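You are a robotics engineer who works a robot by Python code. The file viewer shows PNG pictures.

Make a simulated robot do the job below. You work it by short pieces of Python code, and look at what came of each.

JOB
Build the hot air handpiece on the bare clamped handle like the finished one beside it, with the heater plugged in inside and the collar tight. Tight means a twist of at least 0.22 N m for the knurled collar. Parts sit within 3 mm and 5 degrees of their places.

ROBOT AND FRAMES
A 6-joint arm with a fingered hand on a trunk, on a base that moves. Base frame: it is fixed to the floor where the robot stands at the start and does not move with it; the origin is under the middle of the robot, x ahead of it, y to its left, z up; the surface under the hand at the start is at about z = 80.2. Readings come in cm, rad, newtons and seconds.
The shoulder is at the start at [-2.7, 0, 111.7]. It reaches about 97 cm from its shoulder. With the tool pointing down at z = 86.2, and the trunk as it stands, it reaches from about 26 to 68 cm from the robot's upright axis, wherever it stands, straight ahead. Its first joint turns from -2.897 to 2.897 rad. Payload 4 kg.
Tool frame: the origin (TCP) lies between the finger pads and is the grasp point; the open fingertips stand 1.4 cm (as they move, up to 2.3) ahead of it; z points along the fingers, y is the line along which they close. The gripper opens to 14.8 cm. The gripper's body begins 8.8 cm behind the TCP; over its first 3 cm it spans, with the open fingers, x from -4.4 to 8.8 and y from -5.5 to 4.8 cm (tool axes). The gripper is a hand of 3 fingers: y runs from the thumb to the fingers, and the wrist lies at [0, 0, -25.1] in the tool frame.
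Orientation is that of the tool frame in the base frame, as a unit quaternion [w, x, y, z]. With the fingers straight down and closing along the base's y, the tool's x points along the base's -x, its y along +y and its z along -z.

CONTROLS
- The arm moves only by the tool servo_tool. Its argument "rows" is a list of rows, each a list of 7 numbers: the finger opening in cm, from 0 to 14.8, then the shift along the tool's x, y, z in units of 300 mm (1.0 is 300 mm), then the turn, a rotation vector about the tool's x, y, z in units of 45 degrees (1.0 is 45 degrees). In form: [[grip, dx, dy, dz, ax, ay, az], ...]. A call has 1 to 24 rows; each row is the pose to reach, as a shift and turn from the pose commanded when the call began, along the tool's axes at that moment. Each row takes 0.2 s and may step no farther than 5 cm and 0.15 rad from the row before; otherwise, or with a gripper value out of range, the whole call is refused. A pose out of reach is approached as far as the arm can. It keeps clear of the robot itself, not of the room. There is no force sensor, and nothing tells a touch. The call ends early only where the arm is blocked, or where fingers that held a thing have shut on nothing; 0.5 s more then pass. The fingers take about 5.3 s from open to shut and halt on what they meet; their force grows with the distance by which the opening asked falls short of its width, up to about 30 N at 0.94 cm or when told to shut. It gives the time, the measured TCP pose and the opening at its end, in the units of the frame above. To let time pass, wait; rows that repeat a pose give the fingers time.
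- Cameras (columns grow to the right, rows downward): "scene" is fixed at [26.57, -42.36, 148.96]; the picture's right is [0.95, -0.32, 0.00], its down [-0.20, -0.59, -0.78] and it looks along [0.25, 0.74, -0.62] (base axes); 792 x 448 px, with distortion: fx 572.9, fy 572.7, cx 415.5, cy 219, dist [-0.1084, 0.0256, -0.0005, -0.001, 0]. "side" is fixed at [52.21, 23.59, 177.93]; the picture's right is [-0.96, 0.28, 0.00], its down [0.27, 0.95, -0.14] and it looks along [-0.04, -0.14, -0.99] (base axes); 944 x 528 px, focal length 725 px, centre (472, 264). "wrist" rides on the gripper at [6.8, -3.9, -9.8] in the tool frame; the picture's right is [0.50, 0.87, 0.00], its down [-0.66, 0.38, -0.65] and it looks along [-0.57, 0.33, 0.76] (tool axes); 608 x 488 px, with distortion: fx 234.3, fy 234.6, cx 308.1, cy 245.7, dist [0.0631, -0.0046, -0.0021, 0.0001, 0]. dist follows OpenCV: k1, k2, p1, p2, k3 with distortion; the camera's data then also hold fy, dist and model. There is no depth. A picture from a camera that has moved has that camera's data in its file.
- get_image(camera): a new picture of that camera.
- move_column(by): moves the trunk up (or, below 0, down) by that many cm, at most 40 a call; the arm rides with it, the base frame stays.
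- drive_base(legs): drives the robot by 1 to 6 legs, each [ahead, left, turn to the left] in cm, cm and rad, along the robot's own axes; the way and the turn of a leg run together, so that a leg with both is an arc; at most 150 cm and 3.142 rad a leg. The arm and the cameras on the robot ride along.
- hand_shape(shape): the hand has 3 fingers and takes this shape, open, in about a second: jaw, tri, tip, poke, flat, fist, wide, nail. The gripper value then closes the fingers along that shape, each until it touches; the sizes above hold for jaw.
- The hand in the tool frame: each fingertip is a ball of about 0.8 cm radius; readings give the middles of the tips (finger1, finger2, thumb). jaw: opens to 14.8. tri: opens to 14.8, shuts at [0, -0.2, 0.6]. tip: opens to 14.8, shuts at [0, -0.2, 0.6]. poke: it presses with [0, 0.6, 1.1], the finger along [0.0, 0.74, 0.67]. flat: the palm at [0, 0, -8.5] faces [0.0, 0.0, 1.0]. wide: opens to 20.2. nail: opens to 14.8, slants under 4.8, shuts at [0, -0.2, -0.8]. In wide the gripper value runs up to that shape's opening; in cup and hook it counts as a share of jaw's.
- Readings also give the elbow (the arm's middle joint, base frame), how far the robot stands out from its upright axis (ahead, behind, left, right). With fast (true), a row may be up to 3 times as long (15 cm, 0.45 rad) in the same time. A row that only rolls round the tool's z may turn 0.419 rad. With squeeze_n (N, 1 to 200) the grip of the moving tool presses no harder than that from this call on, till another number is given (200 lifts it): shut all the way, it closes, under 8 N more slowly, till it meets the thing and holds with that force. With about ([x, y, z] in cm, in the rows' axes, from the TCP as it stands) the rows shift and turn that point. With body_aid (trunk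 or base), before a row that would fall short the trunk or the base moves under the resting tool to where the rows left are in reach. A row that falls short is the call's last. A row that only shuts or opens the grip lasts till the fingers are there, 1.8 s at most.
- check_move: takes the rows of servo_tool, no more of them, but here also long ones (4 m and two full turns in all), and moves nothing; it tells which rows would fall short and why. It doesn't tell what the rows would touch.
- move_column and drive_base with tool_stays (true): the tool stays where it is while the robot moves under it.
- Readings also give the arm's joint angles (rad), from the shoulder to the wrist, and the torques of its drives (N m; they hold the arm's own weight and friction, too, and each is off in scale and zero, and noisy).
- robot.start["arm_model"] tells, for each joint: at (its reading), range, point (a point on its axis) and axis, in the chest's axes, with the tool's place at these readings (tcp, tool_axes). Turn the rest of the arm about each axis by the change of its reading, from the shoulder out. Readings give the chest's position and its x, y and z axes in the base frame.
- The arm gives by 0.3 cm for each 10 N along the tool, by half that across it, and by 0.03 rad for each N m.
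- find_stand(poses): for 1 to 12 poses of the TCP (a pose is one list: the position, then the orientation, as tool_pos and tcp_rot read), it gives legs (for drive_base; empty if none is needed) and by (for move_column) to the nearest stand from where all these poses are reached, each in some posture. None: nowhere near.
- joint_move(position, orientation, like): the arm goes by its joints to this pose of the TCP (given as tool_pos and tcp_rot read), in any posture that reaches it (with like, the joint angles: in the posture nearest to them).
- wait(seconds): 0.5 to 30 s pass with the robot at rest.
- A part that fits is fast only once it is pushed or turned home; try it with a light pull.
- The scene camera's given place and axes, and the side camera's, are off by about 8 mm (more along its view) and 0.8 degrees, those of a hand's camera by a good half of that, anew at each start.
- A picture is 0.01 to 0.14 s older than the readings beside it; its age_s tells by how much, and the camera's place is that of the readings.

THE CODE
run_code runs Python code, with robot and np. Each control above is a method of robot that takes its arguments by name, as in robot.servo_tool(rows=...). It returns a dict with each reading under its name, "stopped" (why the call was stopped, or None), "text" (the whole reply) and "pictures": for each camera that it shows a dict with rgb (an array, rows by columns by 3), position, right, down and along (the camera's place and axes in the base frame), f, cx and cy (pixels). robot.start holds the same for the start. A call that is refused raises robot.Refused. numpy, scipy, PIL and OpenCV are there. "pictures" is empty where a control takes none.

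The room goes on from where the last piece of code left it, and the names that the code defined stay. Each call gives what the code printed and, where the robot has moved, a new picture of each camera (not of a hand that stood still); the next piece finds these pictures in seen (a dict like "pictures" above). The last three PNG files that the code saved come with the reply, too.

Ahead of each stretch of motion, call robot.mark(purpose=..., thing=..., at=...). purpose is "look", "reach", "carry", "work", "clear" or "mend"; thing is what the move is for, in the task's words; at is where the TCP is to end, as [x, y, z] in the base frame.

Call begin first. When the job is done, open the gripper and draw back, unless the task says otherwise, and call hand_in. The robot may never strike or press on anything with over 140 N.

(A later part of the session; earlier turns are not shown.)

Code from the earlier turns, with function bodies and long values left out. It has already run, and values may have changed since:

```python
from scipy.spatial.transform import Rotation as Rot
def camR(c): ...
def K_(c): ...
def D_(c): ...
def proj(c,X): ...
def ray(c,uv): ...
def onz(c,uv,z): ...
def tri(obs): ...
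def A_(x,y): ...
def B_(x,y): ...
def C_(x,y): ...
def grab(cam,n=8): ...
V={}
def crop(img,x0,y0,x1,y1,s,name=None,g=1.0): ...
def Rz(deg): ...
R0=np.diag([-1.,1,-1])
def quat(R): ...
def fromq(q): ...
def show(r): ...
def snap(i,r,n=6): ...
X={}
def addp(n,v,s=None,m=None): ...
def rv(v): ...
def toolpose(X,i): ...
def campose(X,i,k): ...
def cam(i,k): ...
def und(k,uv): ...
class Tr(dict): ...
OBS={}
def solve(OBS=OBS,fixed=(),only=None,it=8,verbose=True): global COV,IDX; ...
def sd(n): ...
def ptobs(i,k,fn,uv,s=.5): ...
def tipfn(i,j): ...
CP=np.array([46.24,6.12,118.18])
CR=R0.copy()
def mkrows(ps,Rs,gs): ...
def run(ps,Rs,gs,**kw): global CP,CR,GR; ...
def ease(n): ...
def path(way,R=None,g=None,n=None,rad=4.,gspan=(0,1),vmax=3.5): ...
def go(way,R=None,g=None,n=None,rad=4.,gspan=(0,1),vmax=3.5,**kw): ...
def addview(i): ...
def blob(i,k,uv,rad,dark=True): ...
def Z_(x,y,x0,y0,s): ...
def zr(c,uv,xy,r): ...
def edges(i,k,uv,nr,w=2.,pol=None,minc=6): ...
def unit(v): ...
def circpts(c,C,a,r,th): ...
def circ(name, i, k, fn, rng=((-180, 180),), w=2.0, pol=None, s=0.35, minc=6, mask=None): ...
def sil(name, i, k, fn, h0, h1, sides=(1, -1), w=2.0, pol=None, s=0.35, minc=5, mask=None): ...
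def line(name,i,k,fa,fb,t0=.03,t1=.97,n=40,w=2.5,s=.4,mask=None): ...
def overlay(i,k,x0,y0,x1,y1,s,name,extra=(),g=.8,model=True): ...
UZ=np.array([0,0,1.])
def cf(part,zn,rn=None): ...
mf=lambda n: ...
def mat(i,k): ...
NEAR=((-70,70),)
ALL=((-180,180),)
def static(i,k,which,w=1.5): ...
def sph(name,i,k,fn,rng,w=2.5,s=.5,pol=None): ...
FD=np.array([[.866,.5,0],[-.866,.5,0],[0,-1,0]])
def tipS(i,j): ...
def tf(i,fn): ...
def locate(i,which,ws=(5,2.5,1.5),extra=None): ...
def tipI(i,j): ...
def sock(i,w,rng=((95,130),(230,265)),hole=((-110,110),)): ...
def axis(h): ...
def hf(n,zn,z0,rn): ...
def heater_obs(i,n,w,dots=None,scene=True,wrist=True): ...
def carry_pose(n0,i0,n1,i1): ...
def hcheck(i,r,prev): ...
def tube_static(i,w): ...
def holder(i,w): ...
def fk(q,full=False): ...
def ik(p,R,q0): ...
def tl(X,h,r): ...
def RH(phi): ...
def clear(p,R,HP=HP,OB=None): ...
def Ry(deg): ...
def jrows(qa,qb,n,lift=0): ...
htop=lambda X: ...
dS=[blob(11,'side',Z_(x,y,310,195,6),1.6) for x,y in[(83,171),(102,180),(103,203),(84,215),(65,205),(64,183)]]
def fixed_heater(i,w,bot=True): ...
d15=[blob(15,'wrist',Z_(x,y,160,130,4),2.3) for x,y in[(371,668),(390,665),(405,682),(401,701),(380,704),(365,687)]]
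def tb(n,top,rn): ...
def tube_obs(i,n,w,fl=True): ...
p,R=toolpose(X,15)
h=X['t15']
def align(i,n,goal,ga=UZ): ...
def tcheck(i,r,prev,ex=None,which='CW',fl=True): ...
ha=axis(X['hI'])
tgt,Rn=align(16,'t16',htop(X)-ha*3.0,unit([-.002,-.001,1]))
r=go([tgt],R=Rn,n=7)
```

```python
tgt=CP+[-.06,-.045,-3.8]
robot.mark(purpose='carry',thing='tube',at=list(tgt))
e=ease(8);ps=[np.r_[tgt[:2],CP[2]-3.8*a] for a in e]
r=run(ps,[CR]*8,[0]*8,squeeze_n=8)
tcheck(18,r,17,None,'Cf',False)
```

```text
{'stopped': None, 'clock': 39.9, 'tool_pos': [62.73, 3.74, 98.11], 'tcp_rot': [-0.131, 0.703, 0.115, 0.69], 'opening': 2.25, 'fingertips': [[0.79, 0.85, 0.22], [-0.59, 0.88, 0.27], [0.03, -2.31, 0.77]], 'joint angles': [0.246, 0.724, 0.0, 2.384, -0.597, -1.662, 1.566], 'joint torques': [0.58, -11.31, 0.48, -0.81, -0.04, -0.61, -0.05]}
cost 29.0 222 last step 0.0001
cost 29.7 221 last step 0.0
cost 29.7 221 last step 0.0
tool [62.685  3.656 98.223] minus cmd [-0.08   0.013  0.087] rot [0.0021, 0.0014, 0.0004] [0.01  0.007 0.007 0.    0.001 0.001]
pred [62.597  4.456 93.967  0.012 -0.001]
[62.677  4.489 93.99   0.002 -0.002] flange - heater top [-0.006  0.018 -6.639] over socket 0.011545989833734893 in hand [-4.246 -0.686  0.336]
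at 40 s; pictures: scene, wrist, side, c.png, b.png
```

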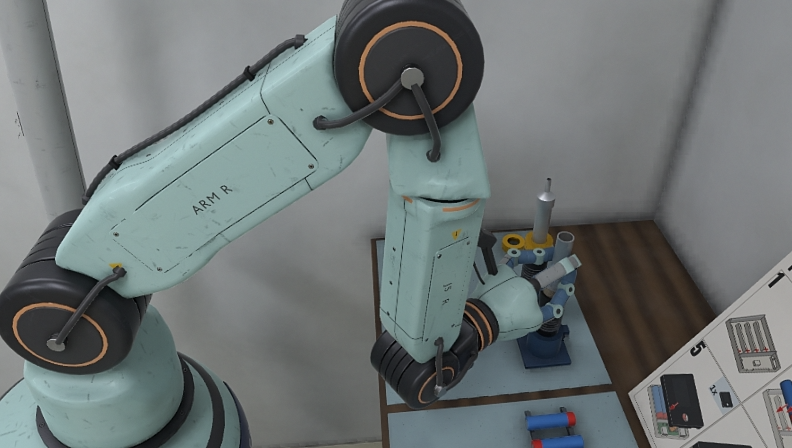

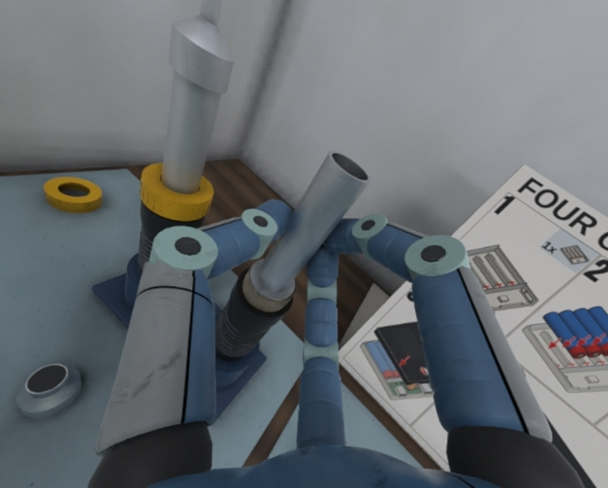

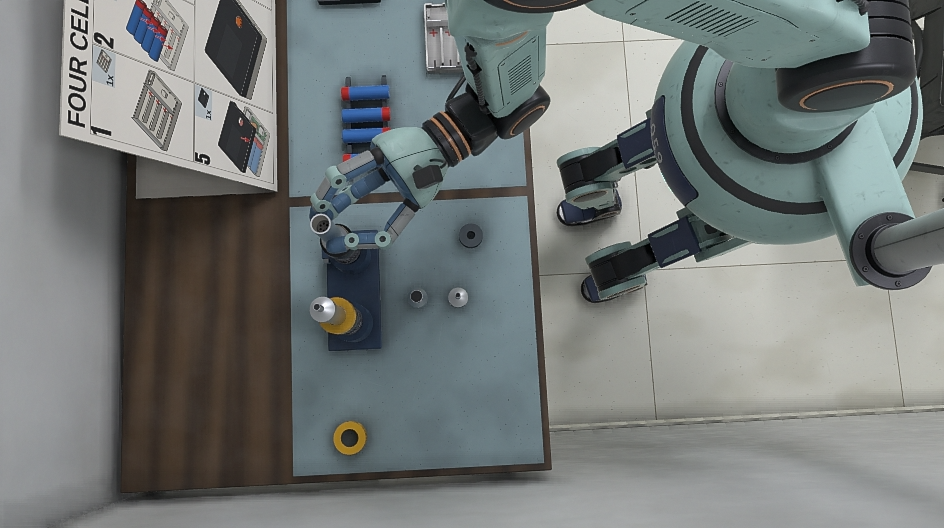

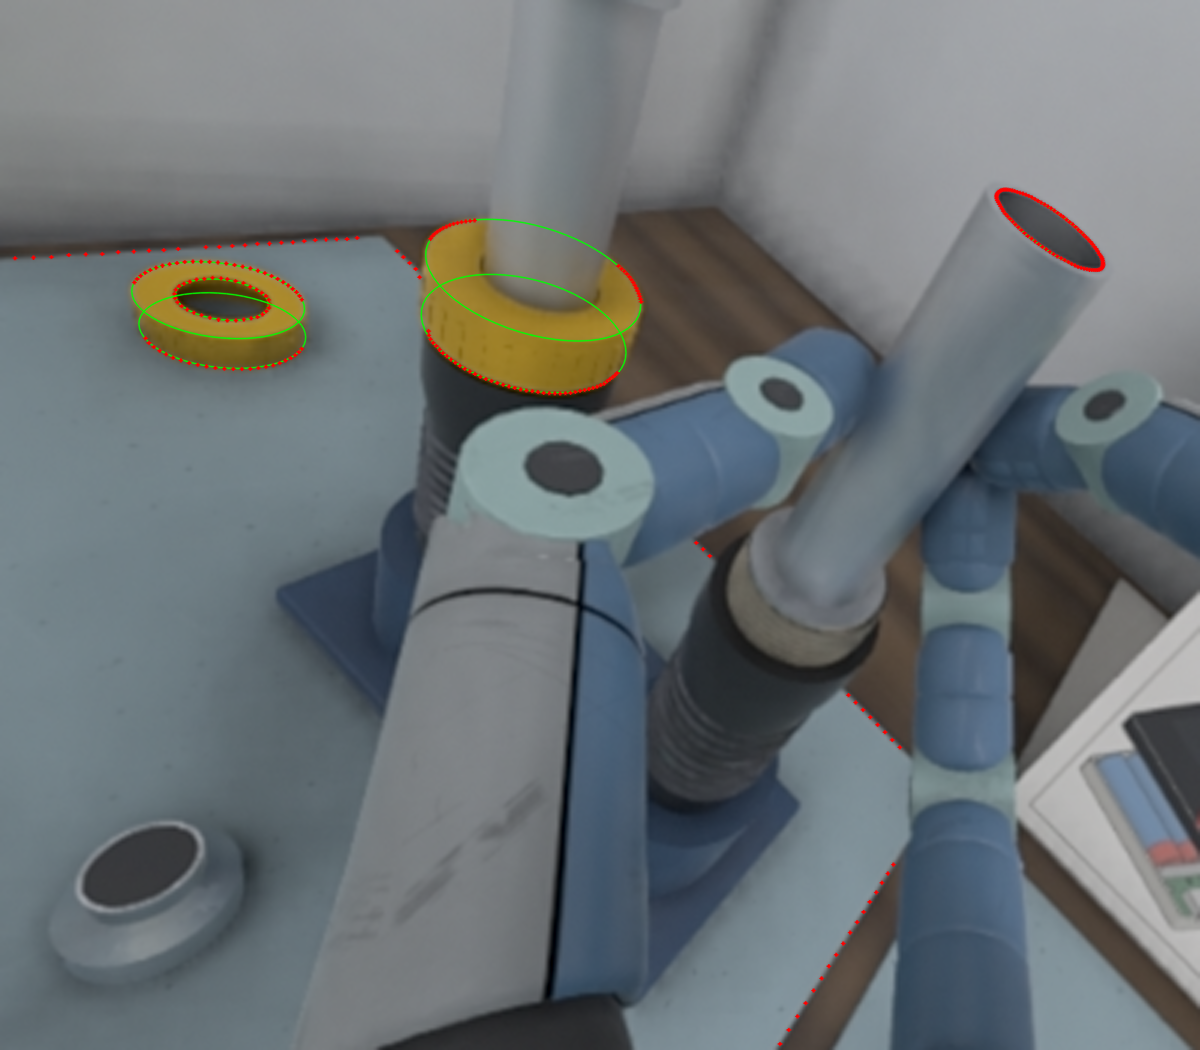

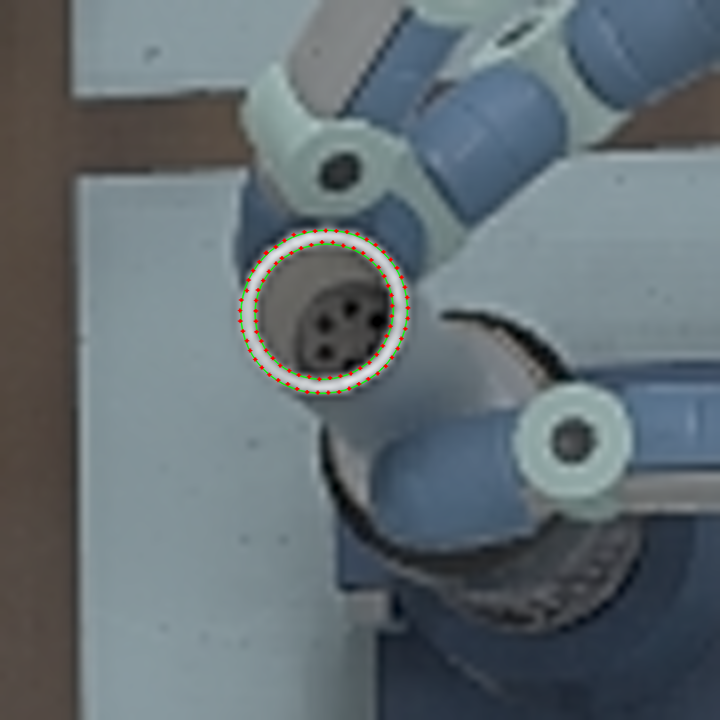

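```python
from scipy.interpolate import CubicSpline,PchipInterpolator
cd=cam(0,'side');w1,w2=onz(cd,(552,431),0),onz(cd,(943,411),0);wn=unit([-(w1-w2)[1],(w1-w2)[0],0]);print(w1,w2,wn,'wall - collar',wn[:2]@(w1[:2]-X['C']),X['C'],X['Cin'],X['Cbot'])
def HPo(o): return [([0,0,-11],5.6),([0,0,-17],4.5),([0,0,-25.1],5.8),([7.6,-4.4,-10.8],2.3)]+[(FD[j]*(4.7+.2*o)+[0,0,-4.2],1.4) for j in range(3)]+[(FD[j]*(o/2+2.2)+[0,0,-1.2],1.2) for j in range(3)]+[(FD[j]*(o/2+.8)+[0,0,.5],.85) for j in range(3)]
OB2=[(X['S'],102.5,1.1),(X['S'],94,2),(X['F'],105.3,.4),(X['F'],103.2,1.3),(X['F'],94.5,2.1)]
def wallc(p,R,HP): return min(wn@(w1-(p+R@np.array(c,float)))-r for c,r in HP)
def ortho(R): u,s,vt=np.linalg.svd(R);return u@vt
RC=Rz(-30)@R0;C_=X['C']+[.08,.08]
q0,_=ik(CP,CR,V[18]['r']['joint angles'])
key=[(CP+[0,0,8],CR,q0),(CP+[0,0,11.5],CR,q0),(np.array([63.5,15,113.]),Rz(10)@Ry(-42)@Rz(-100)@R0,[-.2,0,0,2.1,0,.1,.2]),(np.r_[C_-[1,1.5],104],RC,[-.4,.6,0,1,0,1,-.7])]
qs=[ik(*k)[0] for k in key];print(np.array(qs))
dense=[(CP+[0,0,h],CR) for h in np.linspace(0,8,20)[:-1]]
sp=PchipInterpolator([0,.1,.62,1],np.array(qs))
for t in np.linspace(0,1,150): p,R=fk(sp(t));dense.append((p,ortho(R)))
pe=dense[-1][0]
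for t in np.linspace(0,1,40)[1:]: dense.append((np.r_[pe[:2]+(C_-pe[:2])*(1-(1-t)**3),104-17*t],RC))
def resample(dense,n,dl=3.,da=.13):
    c=np.r_[0,np.cumsum([max(np.linalg.norm(b[0]-a[0])/dl,Rot.from_matrix(a[1].T@b[1]).magnitude()/da) for a,b in zip(dense[:-1],dense[1:])])]
    prof=np.r_[.35,.7,np.ones(n-5),.8,.5,.2];u=np.cumsum(prof)/prof.sum()*c[-1];ps=[];Rs=[]
    for x in u:
        f=np.interp(x,c,np.arange(len(c)));j=min(int(f),len(c)-2);f-=j;a,b=dense[j],dense[j+1]
        ps.append(a[0]+(b[0]-a[0])*f);Rs.append(a[1]@rv(Rot.from_matrix(a[1].T@b[1]).as_rotvec()*f))
    print('cost',c[-1],prof.sum());return ps,Rs
j=19+100
ps1,Rs1=resample(dense[:j+1],23);ps2,Rs2=resample(dense[j:],18)
q=q0;Rp=CR
for p,R in zip(ps1+ps2,Rs1+Rs2):
    q,e=ik(p,R,q);print(p,q,round(clear(p,R,HPo(6.2),OB2),1),round(wallc(p,R,HPo(6.2)),1),round(Rot.from_matrix(Rp.T@R).magnitude(),3));Rp=R
print(robot.check_move(rows=mkrows(ps1,Rs1,[6]*23))['text'])
print(robot.check_move(rows=mkrows((ps1+ps2)[::2],(Rs1+Rs2)[::2],[6]*21))['text'])
```

```text
[36.598 42.721  0.   ] [-55.183  64.723   0.   ] [0.233 0.972 0.   ] wall - collar 7.391491224690743 [69.074 27.335] [81.684  1.099] [80.28]
[[ 0.254  0.457  0.     2.453 -0.603 -1.5    1.675]
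 [ 0.258  0.342  0.     2.465 -0.614 -1.415  1.735]
 [-0.256 -0.012  0.     2.055 -0.336  0.242  0.536]
 [-0.388  0.655  0.     1.078 -0.055  1.279 -0.646]]
cost 17.066377705783143 20.55
cost 14.56346343900631 15.549999999999999
[62.765  3.643 99.009] [ 0.246  0.693  0.     2.394 -0.595 -1.645  1.575] 0.5 26.9 0.0
[ 62.765   3.643 100.753] [ 0.248  0.636  0.     2.413 -0.596 -1.613  1.596] 0.7 26.9 0.0
[ 62.765   3.643 103.244] [ 0.251  0.553  0.     2.435 -0.598 -1.564  1.63 ] 0.7 26.9 0.0
[ 62.765   3.643 105.736] [ 0.254  0.471  0.     2.451 -0.602 -1.509  1.668] 0.7 26.9 0.0
[ 62.686   3.68  108.225] [ 0.258  0.395  0.     2.463 -0.611 -1.466  1.719] 1.5 26.9 0.016
[ 63.018   3.788 110.215] [ 0.25   0.302  0.     2.461 -0.61  -1.35   1.721] 2.9 26.7 0.062
[ 63.663   4.618 110.552] [ 0.217  0.25   0.     2.445 -0.597 -1.227  1.663] 3.3 25.8 0.108
[ 64.253   5.558 110.612] [ 0.18   0.211  0.     2.426 -0.581 -1.112  1.595] 3.6 24.9 0.108
[ 64.759   6.516 110.607] [ 0.142  0.178  0.     2.405 -0.565 -1.     1.523] 3.9 24.0 0.108
[ 65.168   7.469 110.598] [ 0.102  0.149  0.     2.383 -0.547 -0.889  1.447] 3.4 23.2 0.108
[ 65.473   8.41  110.613] [ 0.062  0.123  0.     2.359 -0.529 -0.779  1.367] 2.8 22.4 0.108
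[ 65.667   9.333 110.667] [ 0.022  0.099  0.     2.333 -0.51  -0.668  1.286] 2.4 21.1 0.108
[ 65.746  10.234 110.768] [-0.018  0.078  0.     2.306 -0.491 -0.557  1.202] 2.2 19.7 0.108
[ 65.709  11.106 110.92 ] [-0.057  0.058  0.     2.278 -0.471 -0.446  1.115] 2.2 18.5 0.108
[ 65.556  11.944 111.124] [-0.095  0.04   0.     2.248 -0.45  -0.334  1.026] 2.3 17.4 0.108
[ 65.293  12.734 111.383] [-0.133  0.024  0.     2.216 -0.429 -0.222  0.936] 2.6 16.5 0.108
[ 64.933  13.461 111.694] [-0.168  0.01   0.     2.182 -0.408 -0.11   0.843] 3.2 15.7 0.108
[ 64.496  14.104 112.058] [-0.2   -0.     0.     2.145 -0.359  0.002  0.722] 3.8 15.1 0.108
[ 64.017  14.627 112.473] [-0.23  -0.008  0.     2.105 -0.362  0.115  0.65 ] 4.5 14.7 0.108
[ 63.557  14.971 112.934] [-0.253 -0.012  0.     2.061 -0.339  0.227  0.55 ] 5.2 14.6 0.108
[ 63.313  15.174 113.264] [-0.269 -0.008  0.     2.02  -0.32   0.316  0.468] 5.7 14.6 0.086
[ 63.267  15.37  113.391] [-0.278  0.     0.     1.991 -0.308  0.37   0.417] 6.0 14.4 0.054
[ 63.269  15.463 113.425] [-0.282  0.005  0.     1.979 -0.303  0.391  0.396] 6.0 14.2 0.022
[ 63.305  15.672 113.465] [-0.288  0.015  0.     1.953 -0.294  0.432  0.356] 6.1 13.9 0.043
[ 63.483  16.177 113.446] [-0.301  0.041  0.     1.899 -0.275  0.511  0.276] 6.3 13.2 0.085
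[ 63.928  17.077 113.194] [-0.319  0.09   0.     1.814 -0.248  0.618  0.162] 6.2 12.0 0.122
[ 64.525  18.147 112.684] [-0.334  0.149  0.     1.723 -0.221  0.72   0.05 ] 6.1 10.7 0.122
[ 65.201  19.336 111.924] [-0.348  0.217  0.     1.627 -0.195  0.817 -0.061] 5.8 9.3 0.122
[ 65.898  20.599 110.917] [-0.359  0.29   0.     1.529 -0.169  0.91  -0.171] 5.7 8.0 0.122
[ 66.569  21.891 109.676] [-0.369  0.369  0.     1.428 -0.143  0.999 -0.28 ] 5.8 6.7 0.122
[ 67.171  23.168 108.217] [-0.377  0.451  0.     1.325 -0.117  1.084 -0.389] 5.7 5.5 0.122
[ 67.672  24.388 106.564] [-0.383  0.535  0.     1.222 -0.091  1.167 -0.497] 5.8 4.4 0.122
[ 68.047  25.511 104.745] [-0.387  0.621  0.     1.118 -0.065  1.248 -0.605] 5.9 3.6 0.122
[ 68.418  26.31  102.351] [-0.391  0.679  0.     1.081 -0.056  1.252 -0.642] 6.1 2.7 0.047
[68.746 26.803 99.605] [-0.394  0.718  0.     1.089 -0.058  1.205 -0.636] 5.8 2.2 0.0
[68.961 27.125 96.823] [-0.395  0.755  0.     1.101 -0.059  1.156 -0.632] 6.2 1.8 0.0
[69.084 27.309 94.022] [-0.395  0.792  0.     1.114 -0.06   1.107 -0.629] 6.4 1.6 0.0
[69.139 27.392 91.214] [-0.393  0.83   0.     1.125 -0.062  1.058 -0.627] 5.7 1.5 0.0
[69.153 27.412 88.967] [-0.392  0.861  0.     1.132 -0.063  1.02  -0.626] 5.7 1.5 0.0
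[69.154 27.414 87.562] [-0.391  0.882  0.     1.134 -0.064  0.997 -0.626] 5.7 1.5 0.0
[69.154 27.415 87.   ] [-0.39   0.89   0.     1.134 -0.064  0.988 -0.626] 5.5 1.5 0.0
every row is in reach
fingertips at the last pose, as now bent (base frame): [[63.9, 16.3, 113.7], [64.0, 15.0, 113.7], [61.8, 15.3, 111.4]]
every row is in reach
fingertips at the last pose, as now bent (base frame): [[68.8, 28.5, 86.8], [70.0, 27.8, 86.8], [68.0, 25.4, 86.3]]
at 40 s; pictures: scene, wrist, side
```

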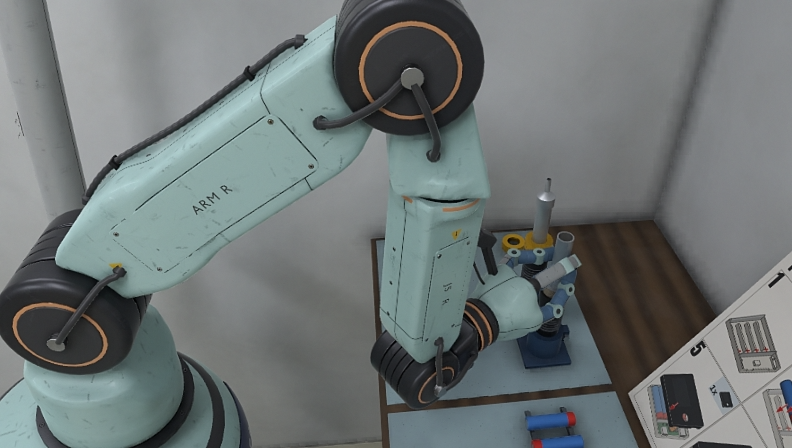

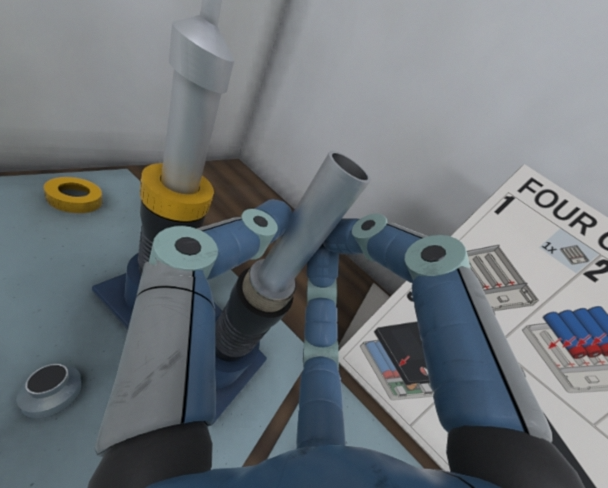

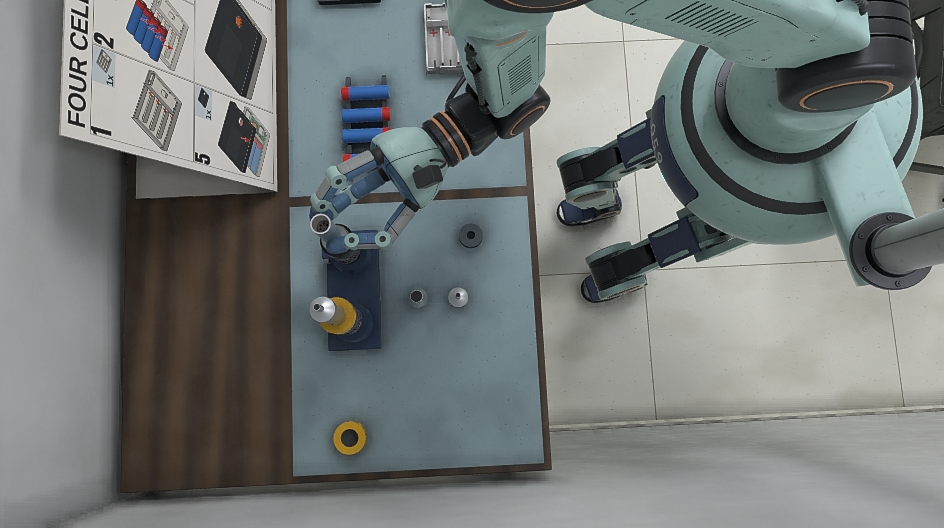

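```python
bump=np.interp(np.arange(23),[5,10,14,20],[0,1.5,1.5,0]);side=np.interp(np.arange(23),[0,1,4,7],[.2,.3,.3,0])
ps1b=[p+UZ*b+CR[:,1]*s for p,b,s in zip(ps1,bump,side)]
t=robot.check_move(rows=mkrows([CP]+ps1b,[CR]+Rs1,[6.2]*24))['text'];print(t)
assert t.startswith('every row')
robot.mark(purpose='clear',thing='tube',at=list(ps1b[-1]))
r=run([CP]+ps1b,[CR]+Rs1,[6.2]*24,squeeze_n=20)
assert r['stopped'] is None and np.linalg.norm(np.array(r['tool_pos'])-CP)<.6
robot.mark(purpose='reach',thing='collar',at=list(ps2[-1]))
r=run(ps2,Rs2,[6.2]*18)
snap(19,r);addview(19);print(r['chest position'])
locate(19,'C')
print(X['C'])
overlay(19,'wrist',220,120,420,300,5,'c.png')
crop(V[19]['scene']['img'],480,170,600,310,7,'a.png',.7);
```

```text
every row is in reach
fingertips at the last pose, as now bent (base frame): [[63.9, 16.3, 113.7], [64.0, 15.0, 113.7], [61.8, 15.3, 111.4]]
{'stopped': None, 'clock': 46.0, 'tool_pos': [63.3, 15.64, 113.34], 'tcp_rot': [0.207, 0.632, 0.706, 0.244], 'opening': 6.12, 'fingertips': [[3.31, 1.97, 0.6], [-3.41, 1.87, 0.68], [0.06, -4.05, 0.66]], 'joint angles': [-0.283, 0.005, 0.0, 1.983, -0.321, 0.386, 0.417], 'joint torques': [-0.39, -8.34, 0.38, -8.7, -0.23, -0.54, 0.0]}
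{'stopped': None, 'clock': 50.1, 'tool_pos': [69.15, 27.34, 86.92], 'tcp_rot': [-0.001, 0.258, 0.966, 0.002], 'opening': 6.12, 'fingertips': [[3.31, 1.97, 0.6], [-3.41, 1.87, 0.68], [0.06, -4.05, 0.66]], 'joint angles': [-0.387, 0.892, 0.0, 1.136, -0.059, 0.984, -0.632], 'joint torques': [-0.79, -17.44, 0.56, -7.3, -0.09, -0.08, -0.04]}
[6.05, 3.06, 112.02]
cost 85.9 259 last step 0.0011
cost 76.4 260 last step 0.0
cost 71.7 260 last step 0.0
tool [69.209 27.319 86.852] minus cmd [ 0.055 -0.095 -0.148] rot [0.0019, 0.0004, -0.0001] [0.008 0.006 0.011 0.001 0.001 0.001]
[69.074 27.335]
at 50 s; pictures: scene, wrist, side, c.png, a.png
```

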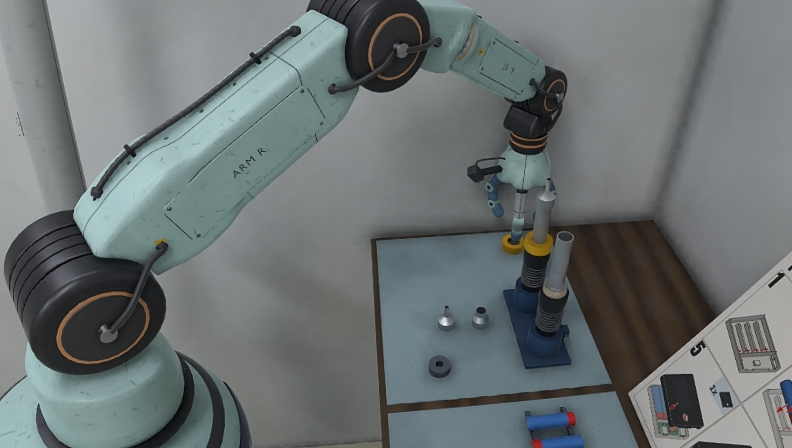

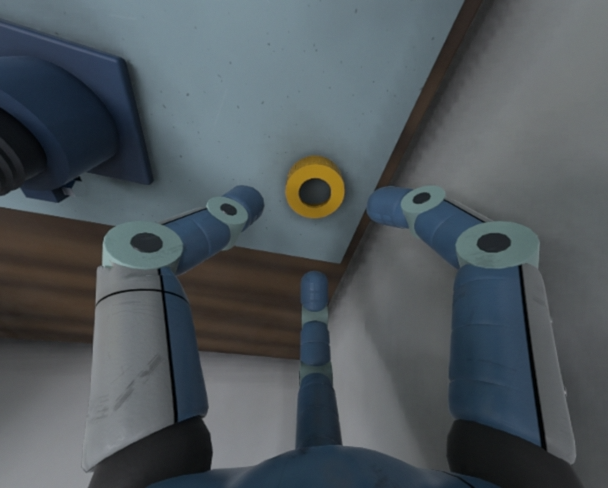

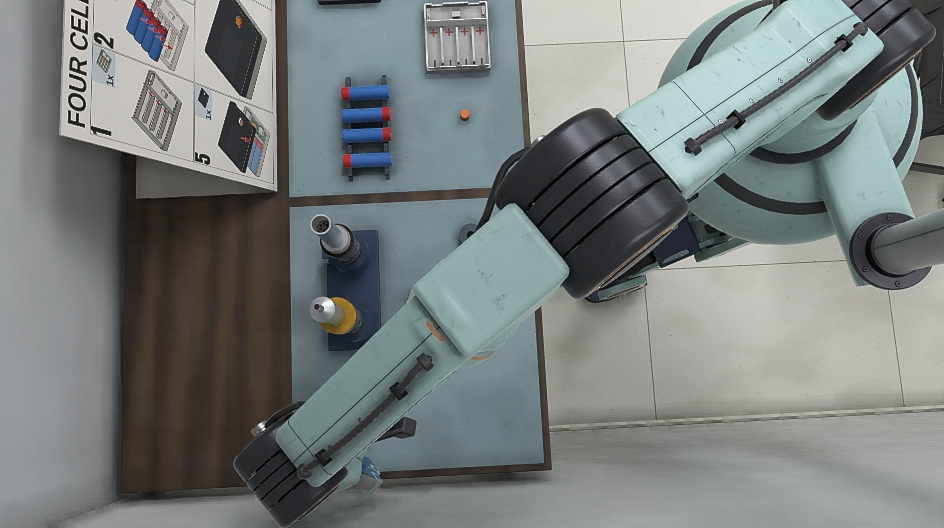

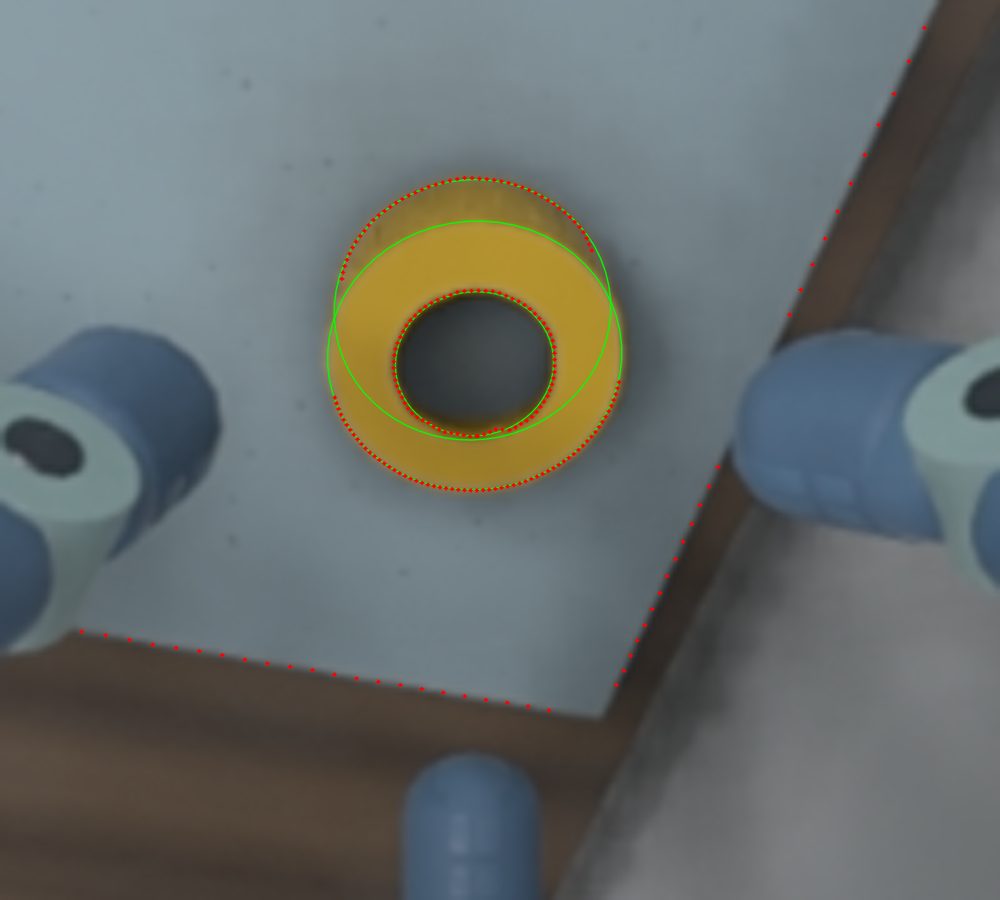

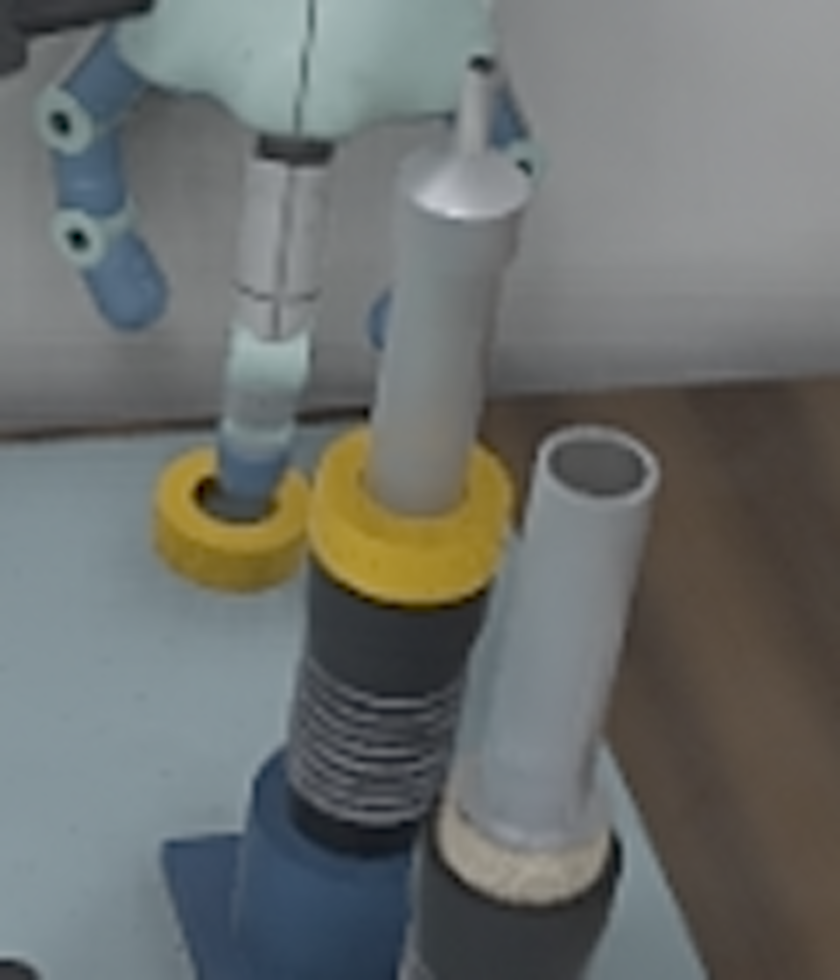

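```python
p,R=toolpose(X,19);tgt=CP+np.r_[X['C'],81.72]-p
robot.mark(purpose='reach',thing='collar',at=list(tgt))
ps,Rs,gs=path([tgt],g=5.4,n=6)
r=run(ps+[tgt,tgt],Rs+[CR,CR],gs+[5.4,0],squeeze_n=15)
snap(20,r);addview(20)
locate(20,'')
overlay(20,'wrist',220,150,420,330,5,'c.png',extra=[(np.r_[X['C'],81.68],UZ,2.04),(np.r_[X['C'],81.68],UZ,1.13),(np.r_[X['C'],80.22],UZ,2.04)])
crop(V[20]['scene']['img'],470,190,560,270,9,'a.png',.7);
```

```text
{'stopped': None, 'clock': 53.0, 'tool_pos': [68.96, 27.37, 81.84], 'tcp_rot': [-0.001, 0.258, 0.966, 0.003], 'opening': 3.53, 'fingertips': [[2.19, 1.23, 0.46], [-2.1, 1.33, 0.57], [-0.02, -2.53, 0.6]], 'joint angles': [-0.386, 0.969, 0.0, 1.138, -0.063, 0.904, -0.627], 'joint torques': [-1.03, -17.53, 0.5, -7.35, -0.11, 0.0, -0.04]}
cost 2.6 66 last step 0.0
cost 3.1 68 last step 0.0
cost 3.2 68 last step 0.0
tool [68.903 27.376 81.864] minus cmd [-0.116 -0.053 -0.004] rot [0.0039, 0.0012, 0.001] [0.074 0.018 0.05  0.001 0.001 0.001]
at 53 s; pictures: scene, wrist, side, c.png, a.png
```

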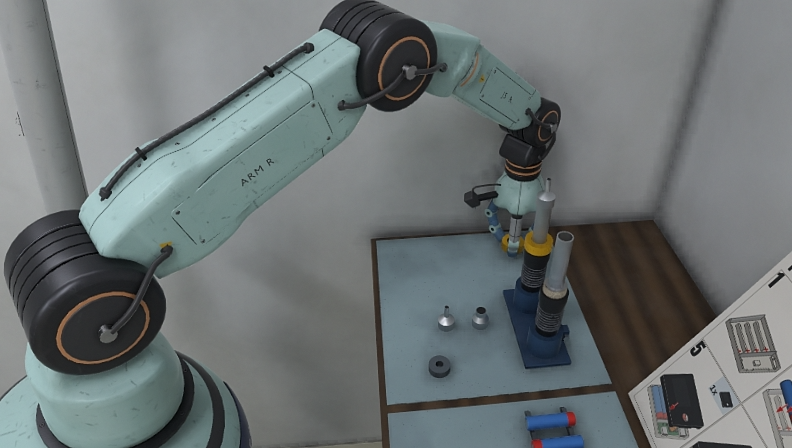

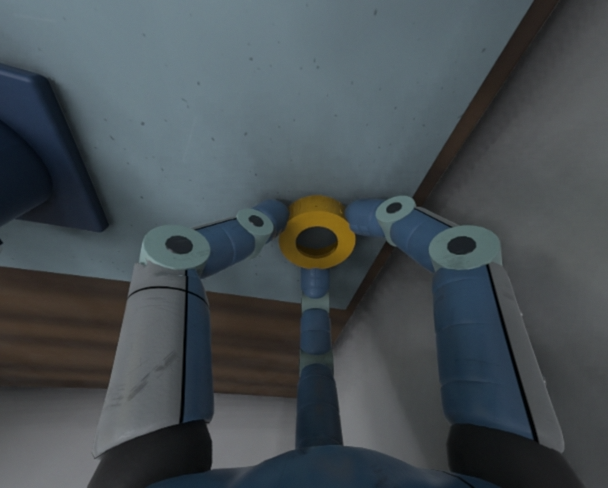

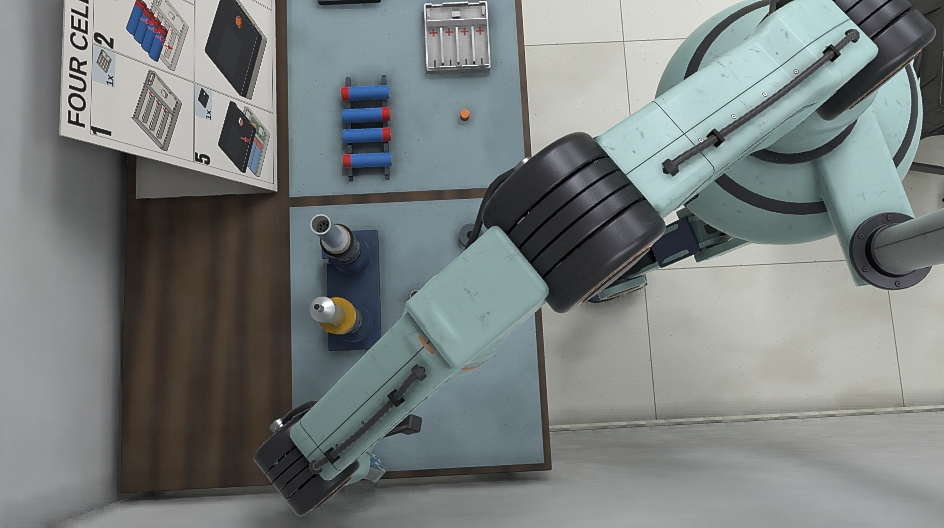

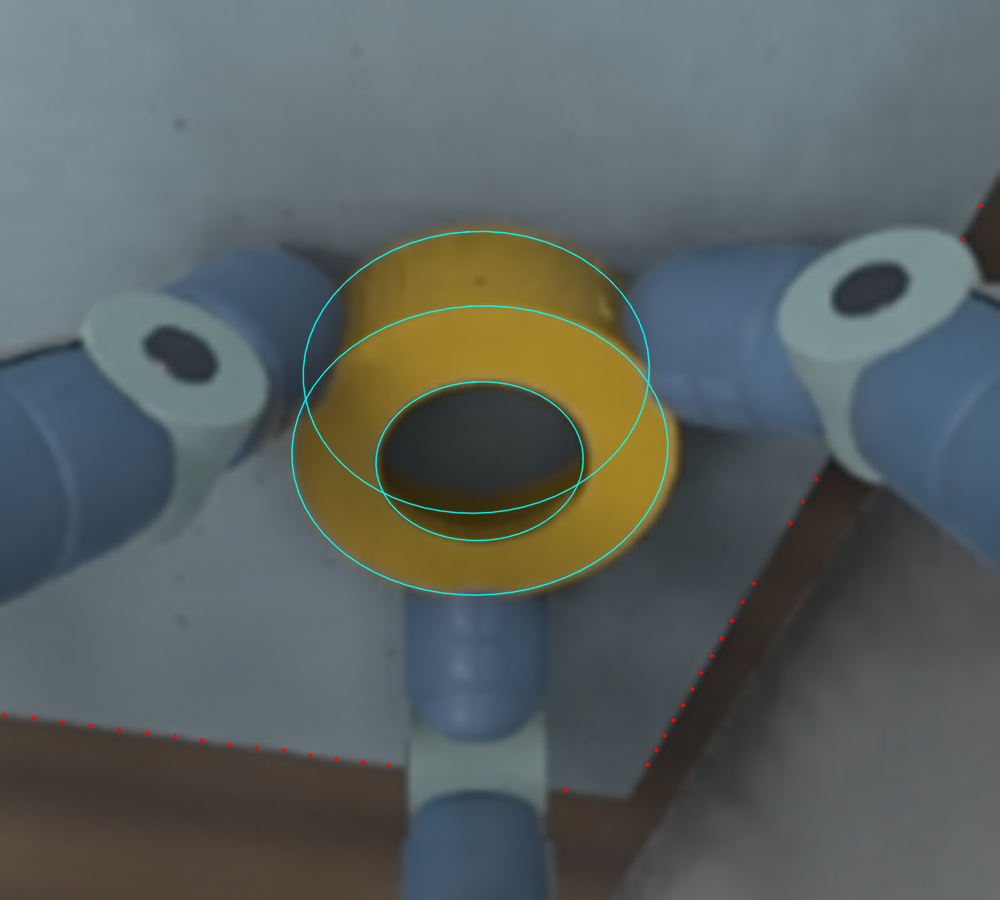

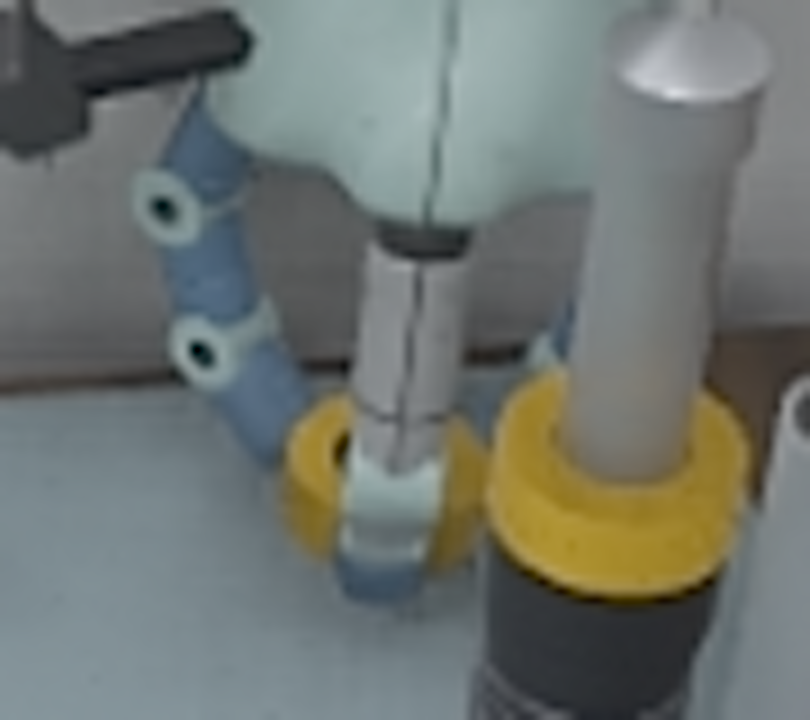

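```python
TT=tb('t18',1,'Tin')(X)[0];print(TT)
R75=Rz(75)@R0;tgt=np.r_[TT[:2]+[.08,.1],104.9]
ps,Rs,gs=path([CP+[0,0,5],[67,24,106],[63.8,13,110.5],np.r_[tgt[:2],108.5],tgt],R=R75,n=23,rad=6)
prof=np.r_[0,0,.2,.6,np.ones(14),.7,.4,.1,0,0];Rs=[Rz(-30+105*t)@R0 for t in np.cumsum(prof)/prof.sum()]
hp=HPo(3.6)+[([0,0,.9],2.2)]
cl=[round(float(clear(p,R,hp,OB2)),1) for p,R in zip(ps,Rs)];print(cl,[round(float(wallc(p,R,hp)),1) for p,R in zip(ps,Rs)])
t=robot.check_move(rows=mkrows(ps,Rs,gs))['text'];print(t)
assert t.startswith('every row') and min(cl[4:19])>1.5
robot.mark(purpose='carry',thing='collar',at=list(tgt))
r=run(ps,Rs,gs)
snap(21,r);addview(21)
crop(V[21]['wrist']['img'],220,110,420,330,5,'c.png',.8)
crop(V[21]['scene']['img'],510,170,630,310,7,'a.png',.7)
crop(V[21]['side']['img'],270,160,390,280,8,'b.png',.7);
```

```text
[ 62.697   4.475 102.416]
[-1.2, -0.6, 0.5, 2.0, 3.8, 5.4, 5.3, 5.6, 5.3, 5.2, 5.7, 5.2, 4.1, 2.0, 1.2, 1.8, 3.0, 3.5, 2.5, 1.2, 0.2, -0.5, -0.7] [1.5, 1.5, 1.5, 1.5, 1.7, 2.0, 2.5, 3.0, 3.6, 4.0, 4.8, 6.5, 8.9, 11.7, 14.5, 17.3, 19.9, 22.1, 23.9, 24.8, 24.8, 24.8, 24.8]
every row is in reach
fingertips at the last pose, as now bent (base frame): [[60.9, 2.8, 104.3], [62.1, 7.0, 104.2], [65.2, 3.9, 104.2]]
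Traceback (most recent call last):
  File "code41", line 9, in <module>
    assert t.startswith('every row') and min(cl[4:19])>1.5
           ^^^^^^^^^^^^^^^^^^^^^^^^^^^^^^^^^^^^^^^^^^^^^^^
AssertionError
at 53 s; pictures: scene, wrist, side
```

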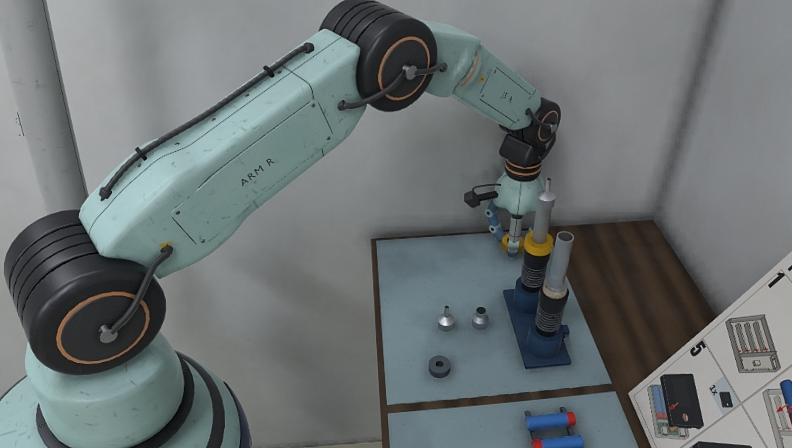

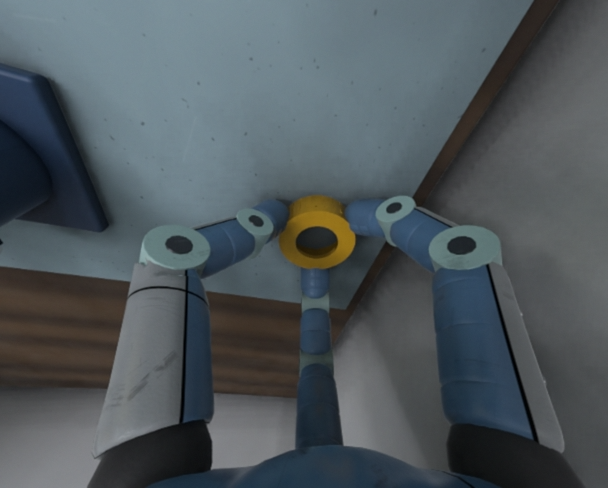

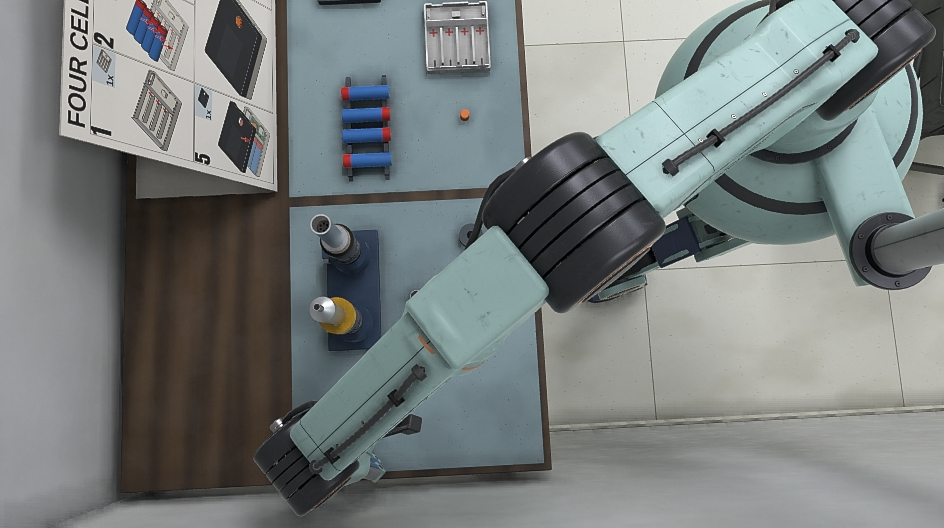

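```python
ps,_,gs=path([CP+[0,0,5],[67,24,107.5],[63.3,13,112.5],np.r_[tgt[:2],109.5],tgt],R=R75,n=23,rad=6)
cl=[round(float(clear(p,R,hp,OB2)),1) for p,R in zip(ps,Rs)];print(cl)
t=robot.check_move(rows=mkrows(ps,Rs,gs))['text'];print(t)
assert t.startswith('every row') and min(cl[4:19])>2.5
robot.mark(purpose='carry',thing='collar',at=list(tgt))
r=run(ps,Rs,gs)
snap(21,r);addview(21)
crop(V[21]['wrist']['img'],220,110,420,330,5,'c.png',.8)
crop(V[21]['scene']['img'],510,170,630,310,7,'a.png',.7)
crop(V[21]['side']['img'],270,160,390,280,8,'b.png',.7);
```

```text
[-1.2, -0.5, 0.6, 2.2, 4.2, 5.4, 5.4, 5.5, 5.3, 5.5, 6.1, 5.8, 4.7, 3.3, 3.1, 3.6, 4.4, 4.3, 2.9, 1.4, 0.2, -0.5, -0.7]
every row is in reach
fingertips at the last pose, as now bent (base frame): [[60.9, 2.8, 104.3], [62.1, 7.0, 104.2], [65.2, 3.9, 104.2]]
{'stopped': None, 'clock': 58.1, 'tool_pos': [62.8, 4.59, 104.89], 'tcp_rot': [-0.001, -0.609, 0.793, -0.001], 'opening': 3.57, 'fingertips': [[2.21, 1.17, 0.55], [-2.07, 1.2, 0.45], [-0.02, -2.53, 0.6]], 'joint angles': [-0.031, 0.363, 0.0, 1.552, -0.005, 1.089, -2.847], 'joint torques': [0.08, -12.78, 0.42, -8.2, -0.06, 0.02, -0.07]}
at 58 s; pictures: scene, wrist, side, c.png, a.png, b.png
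```

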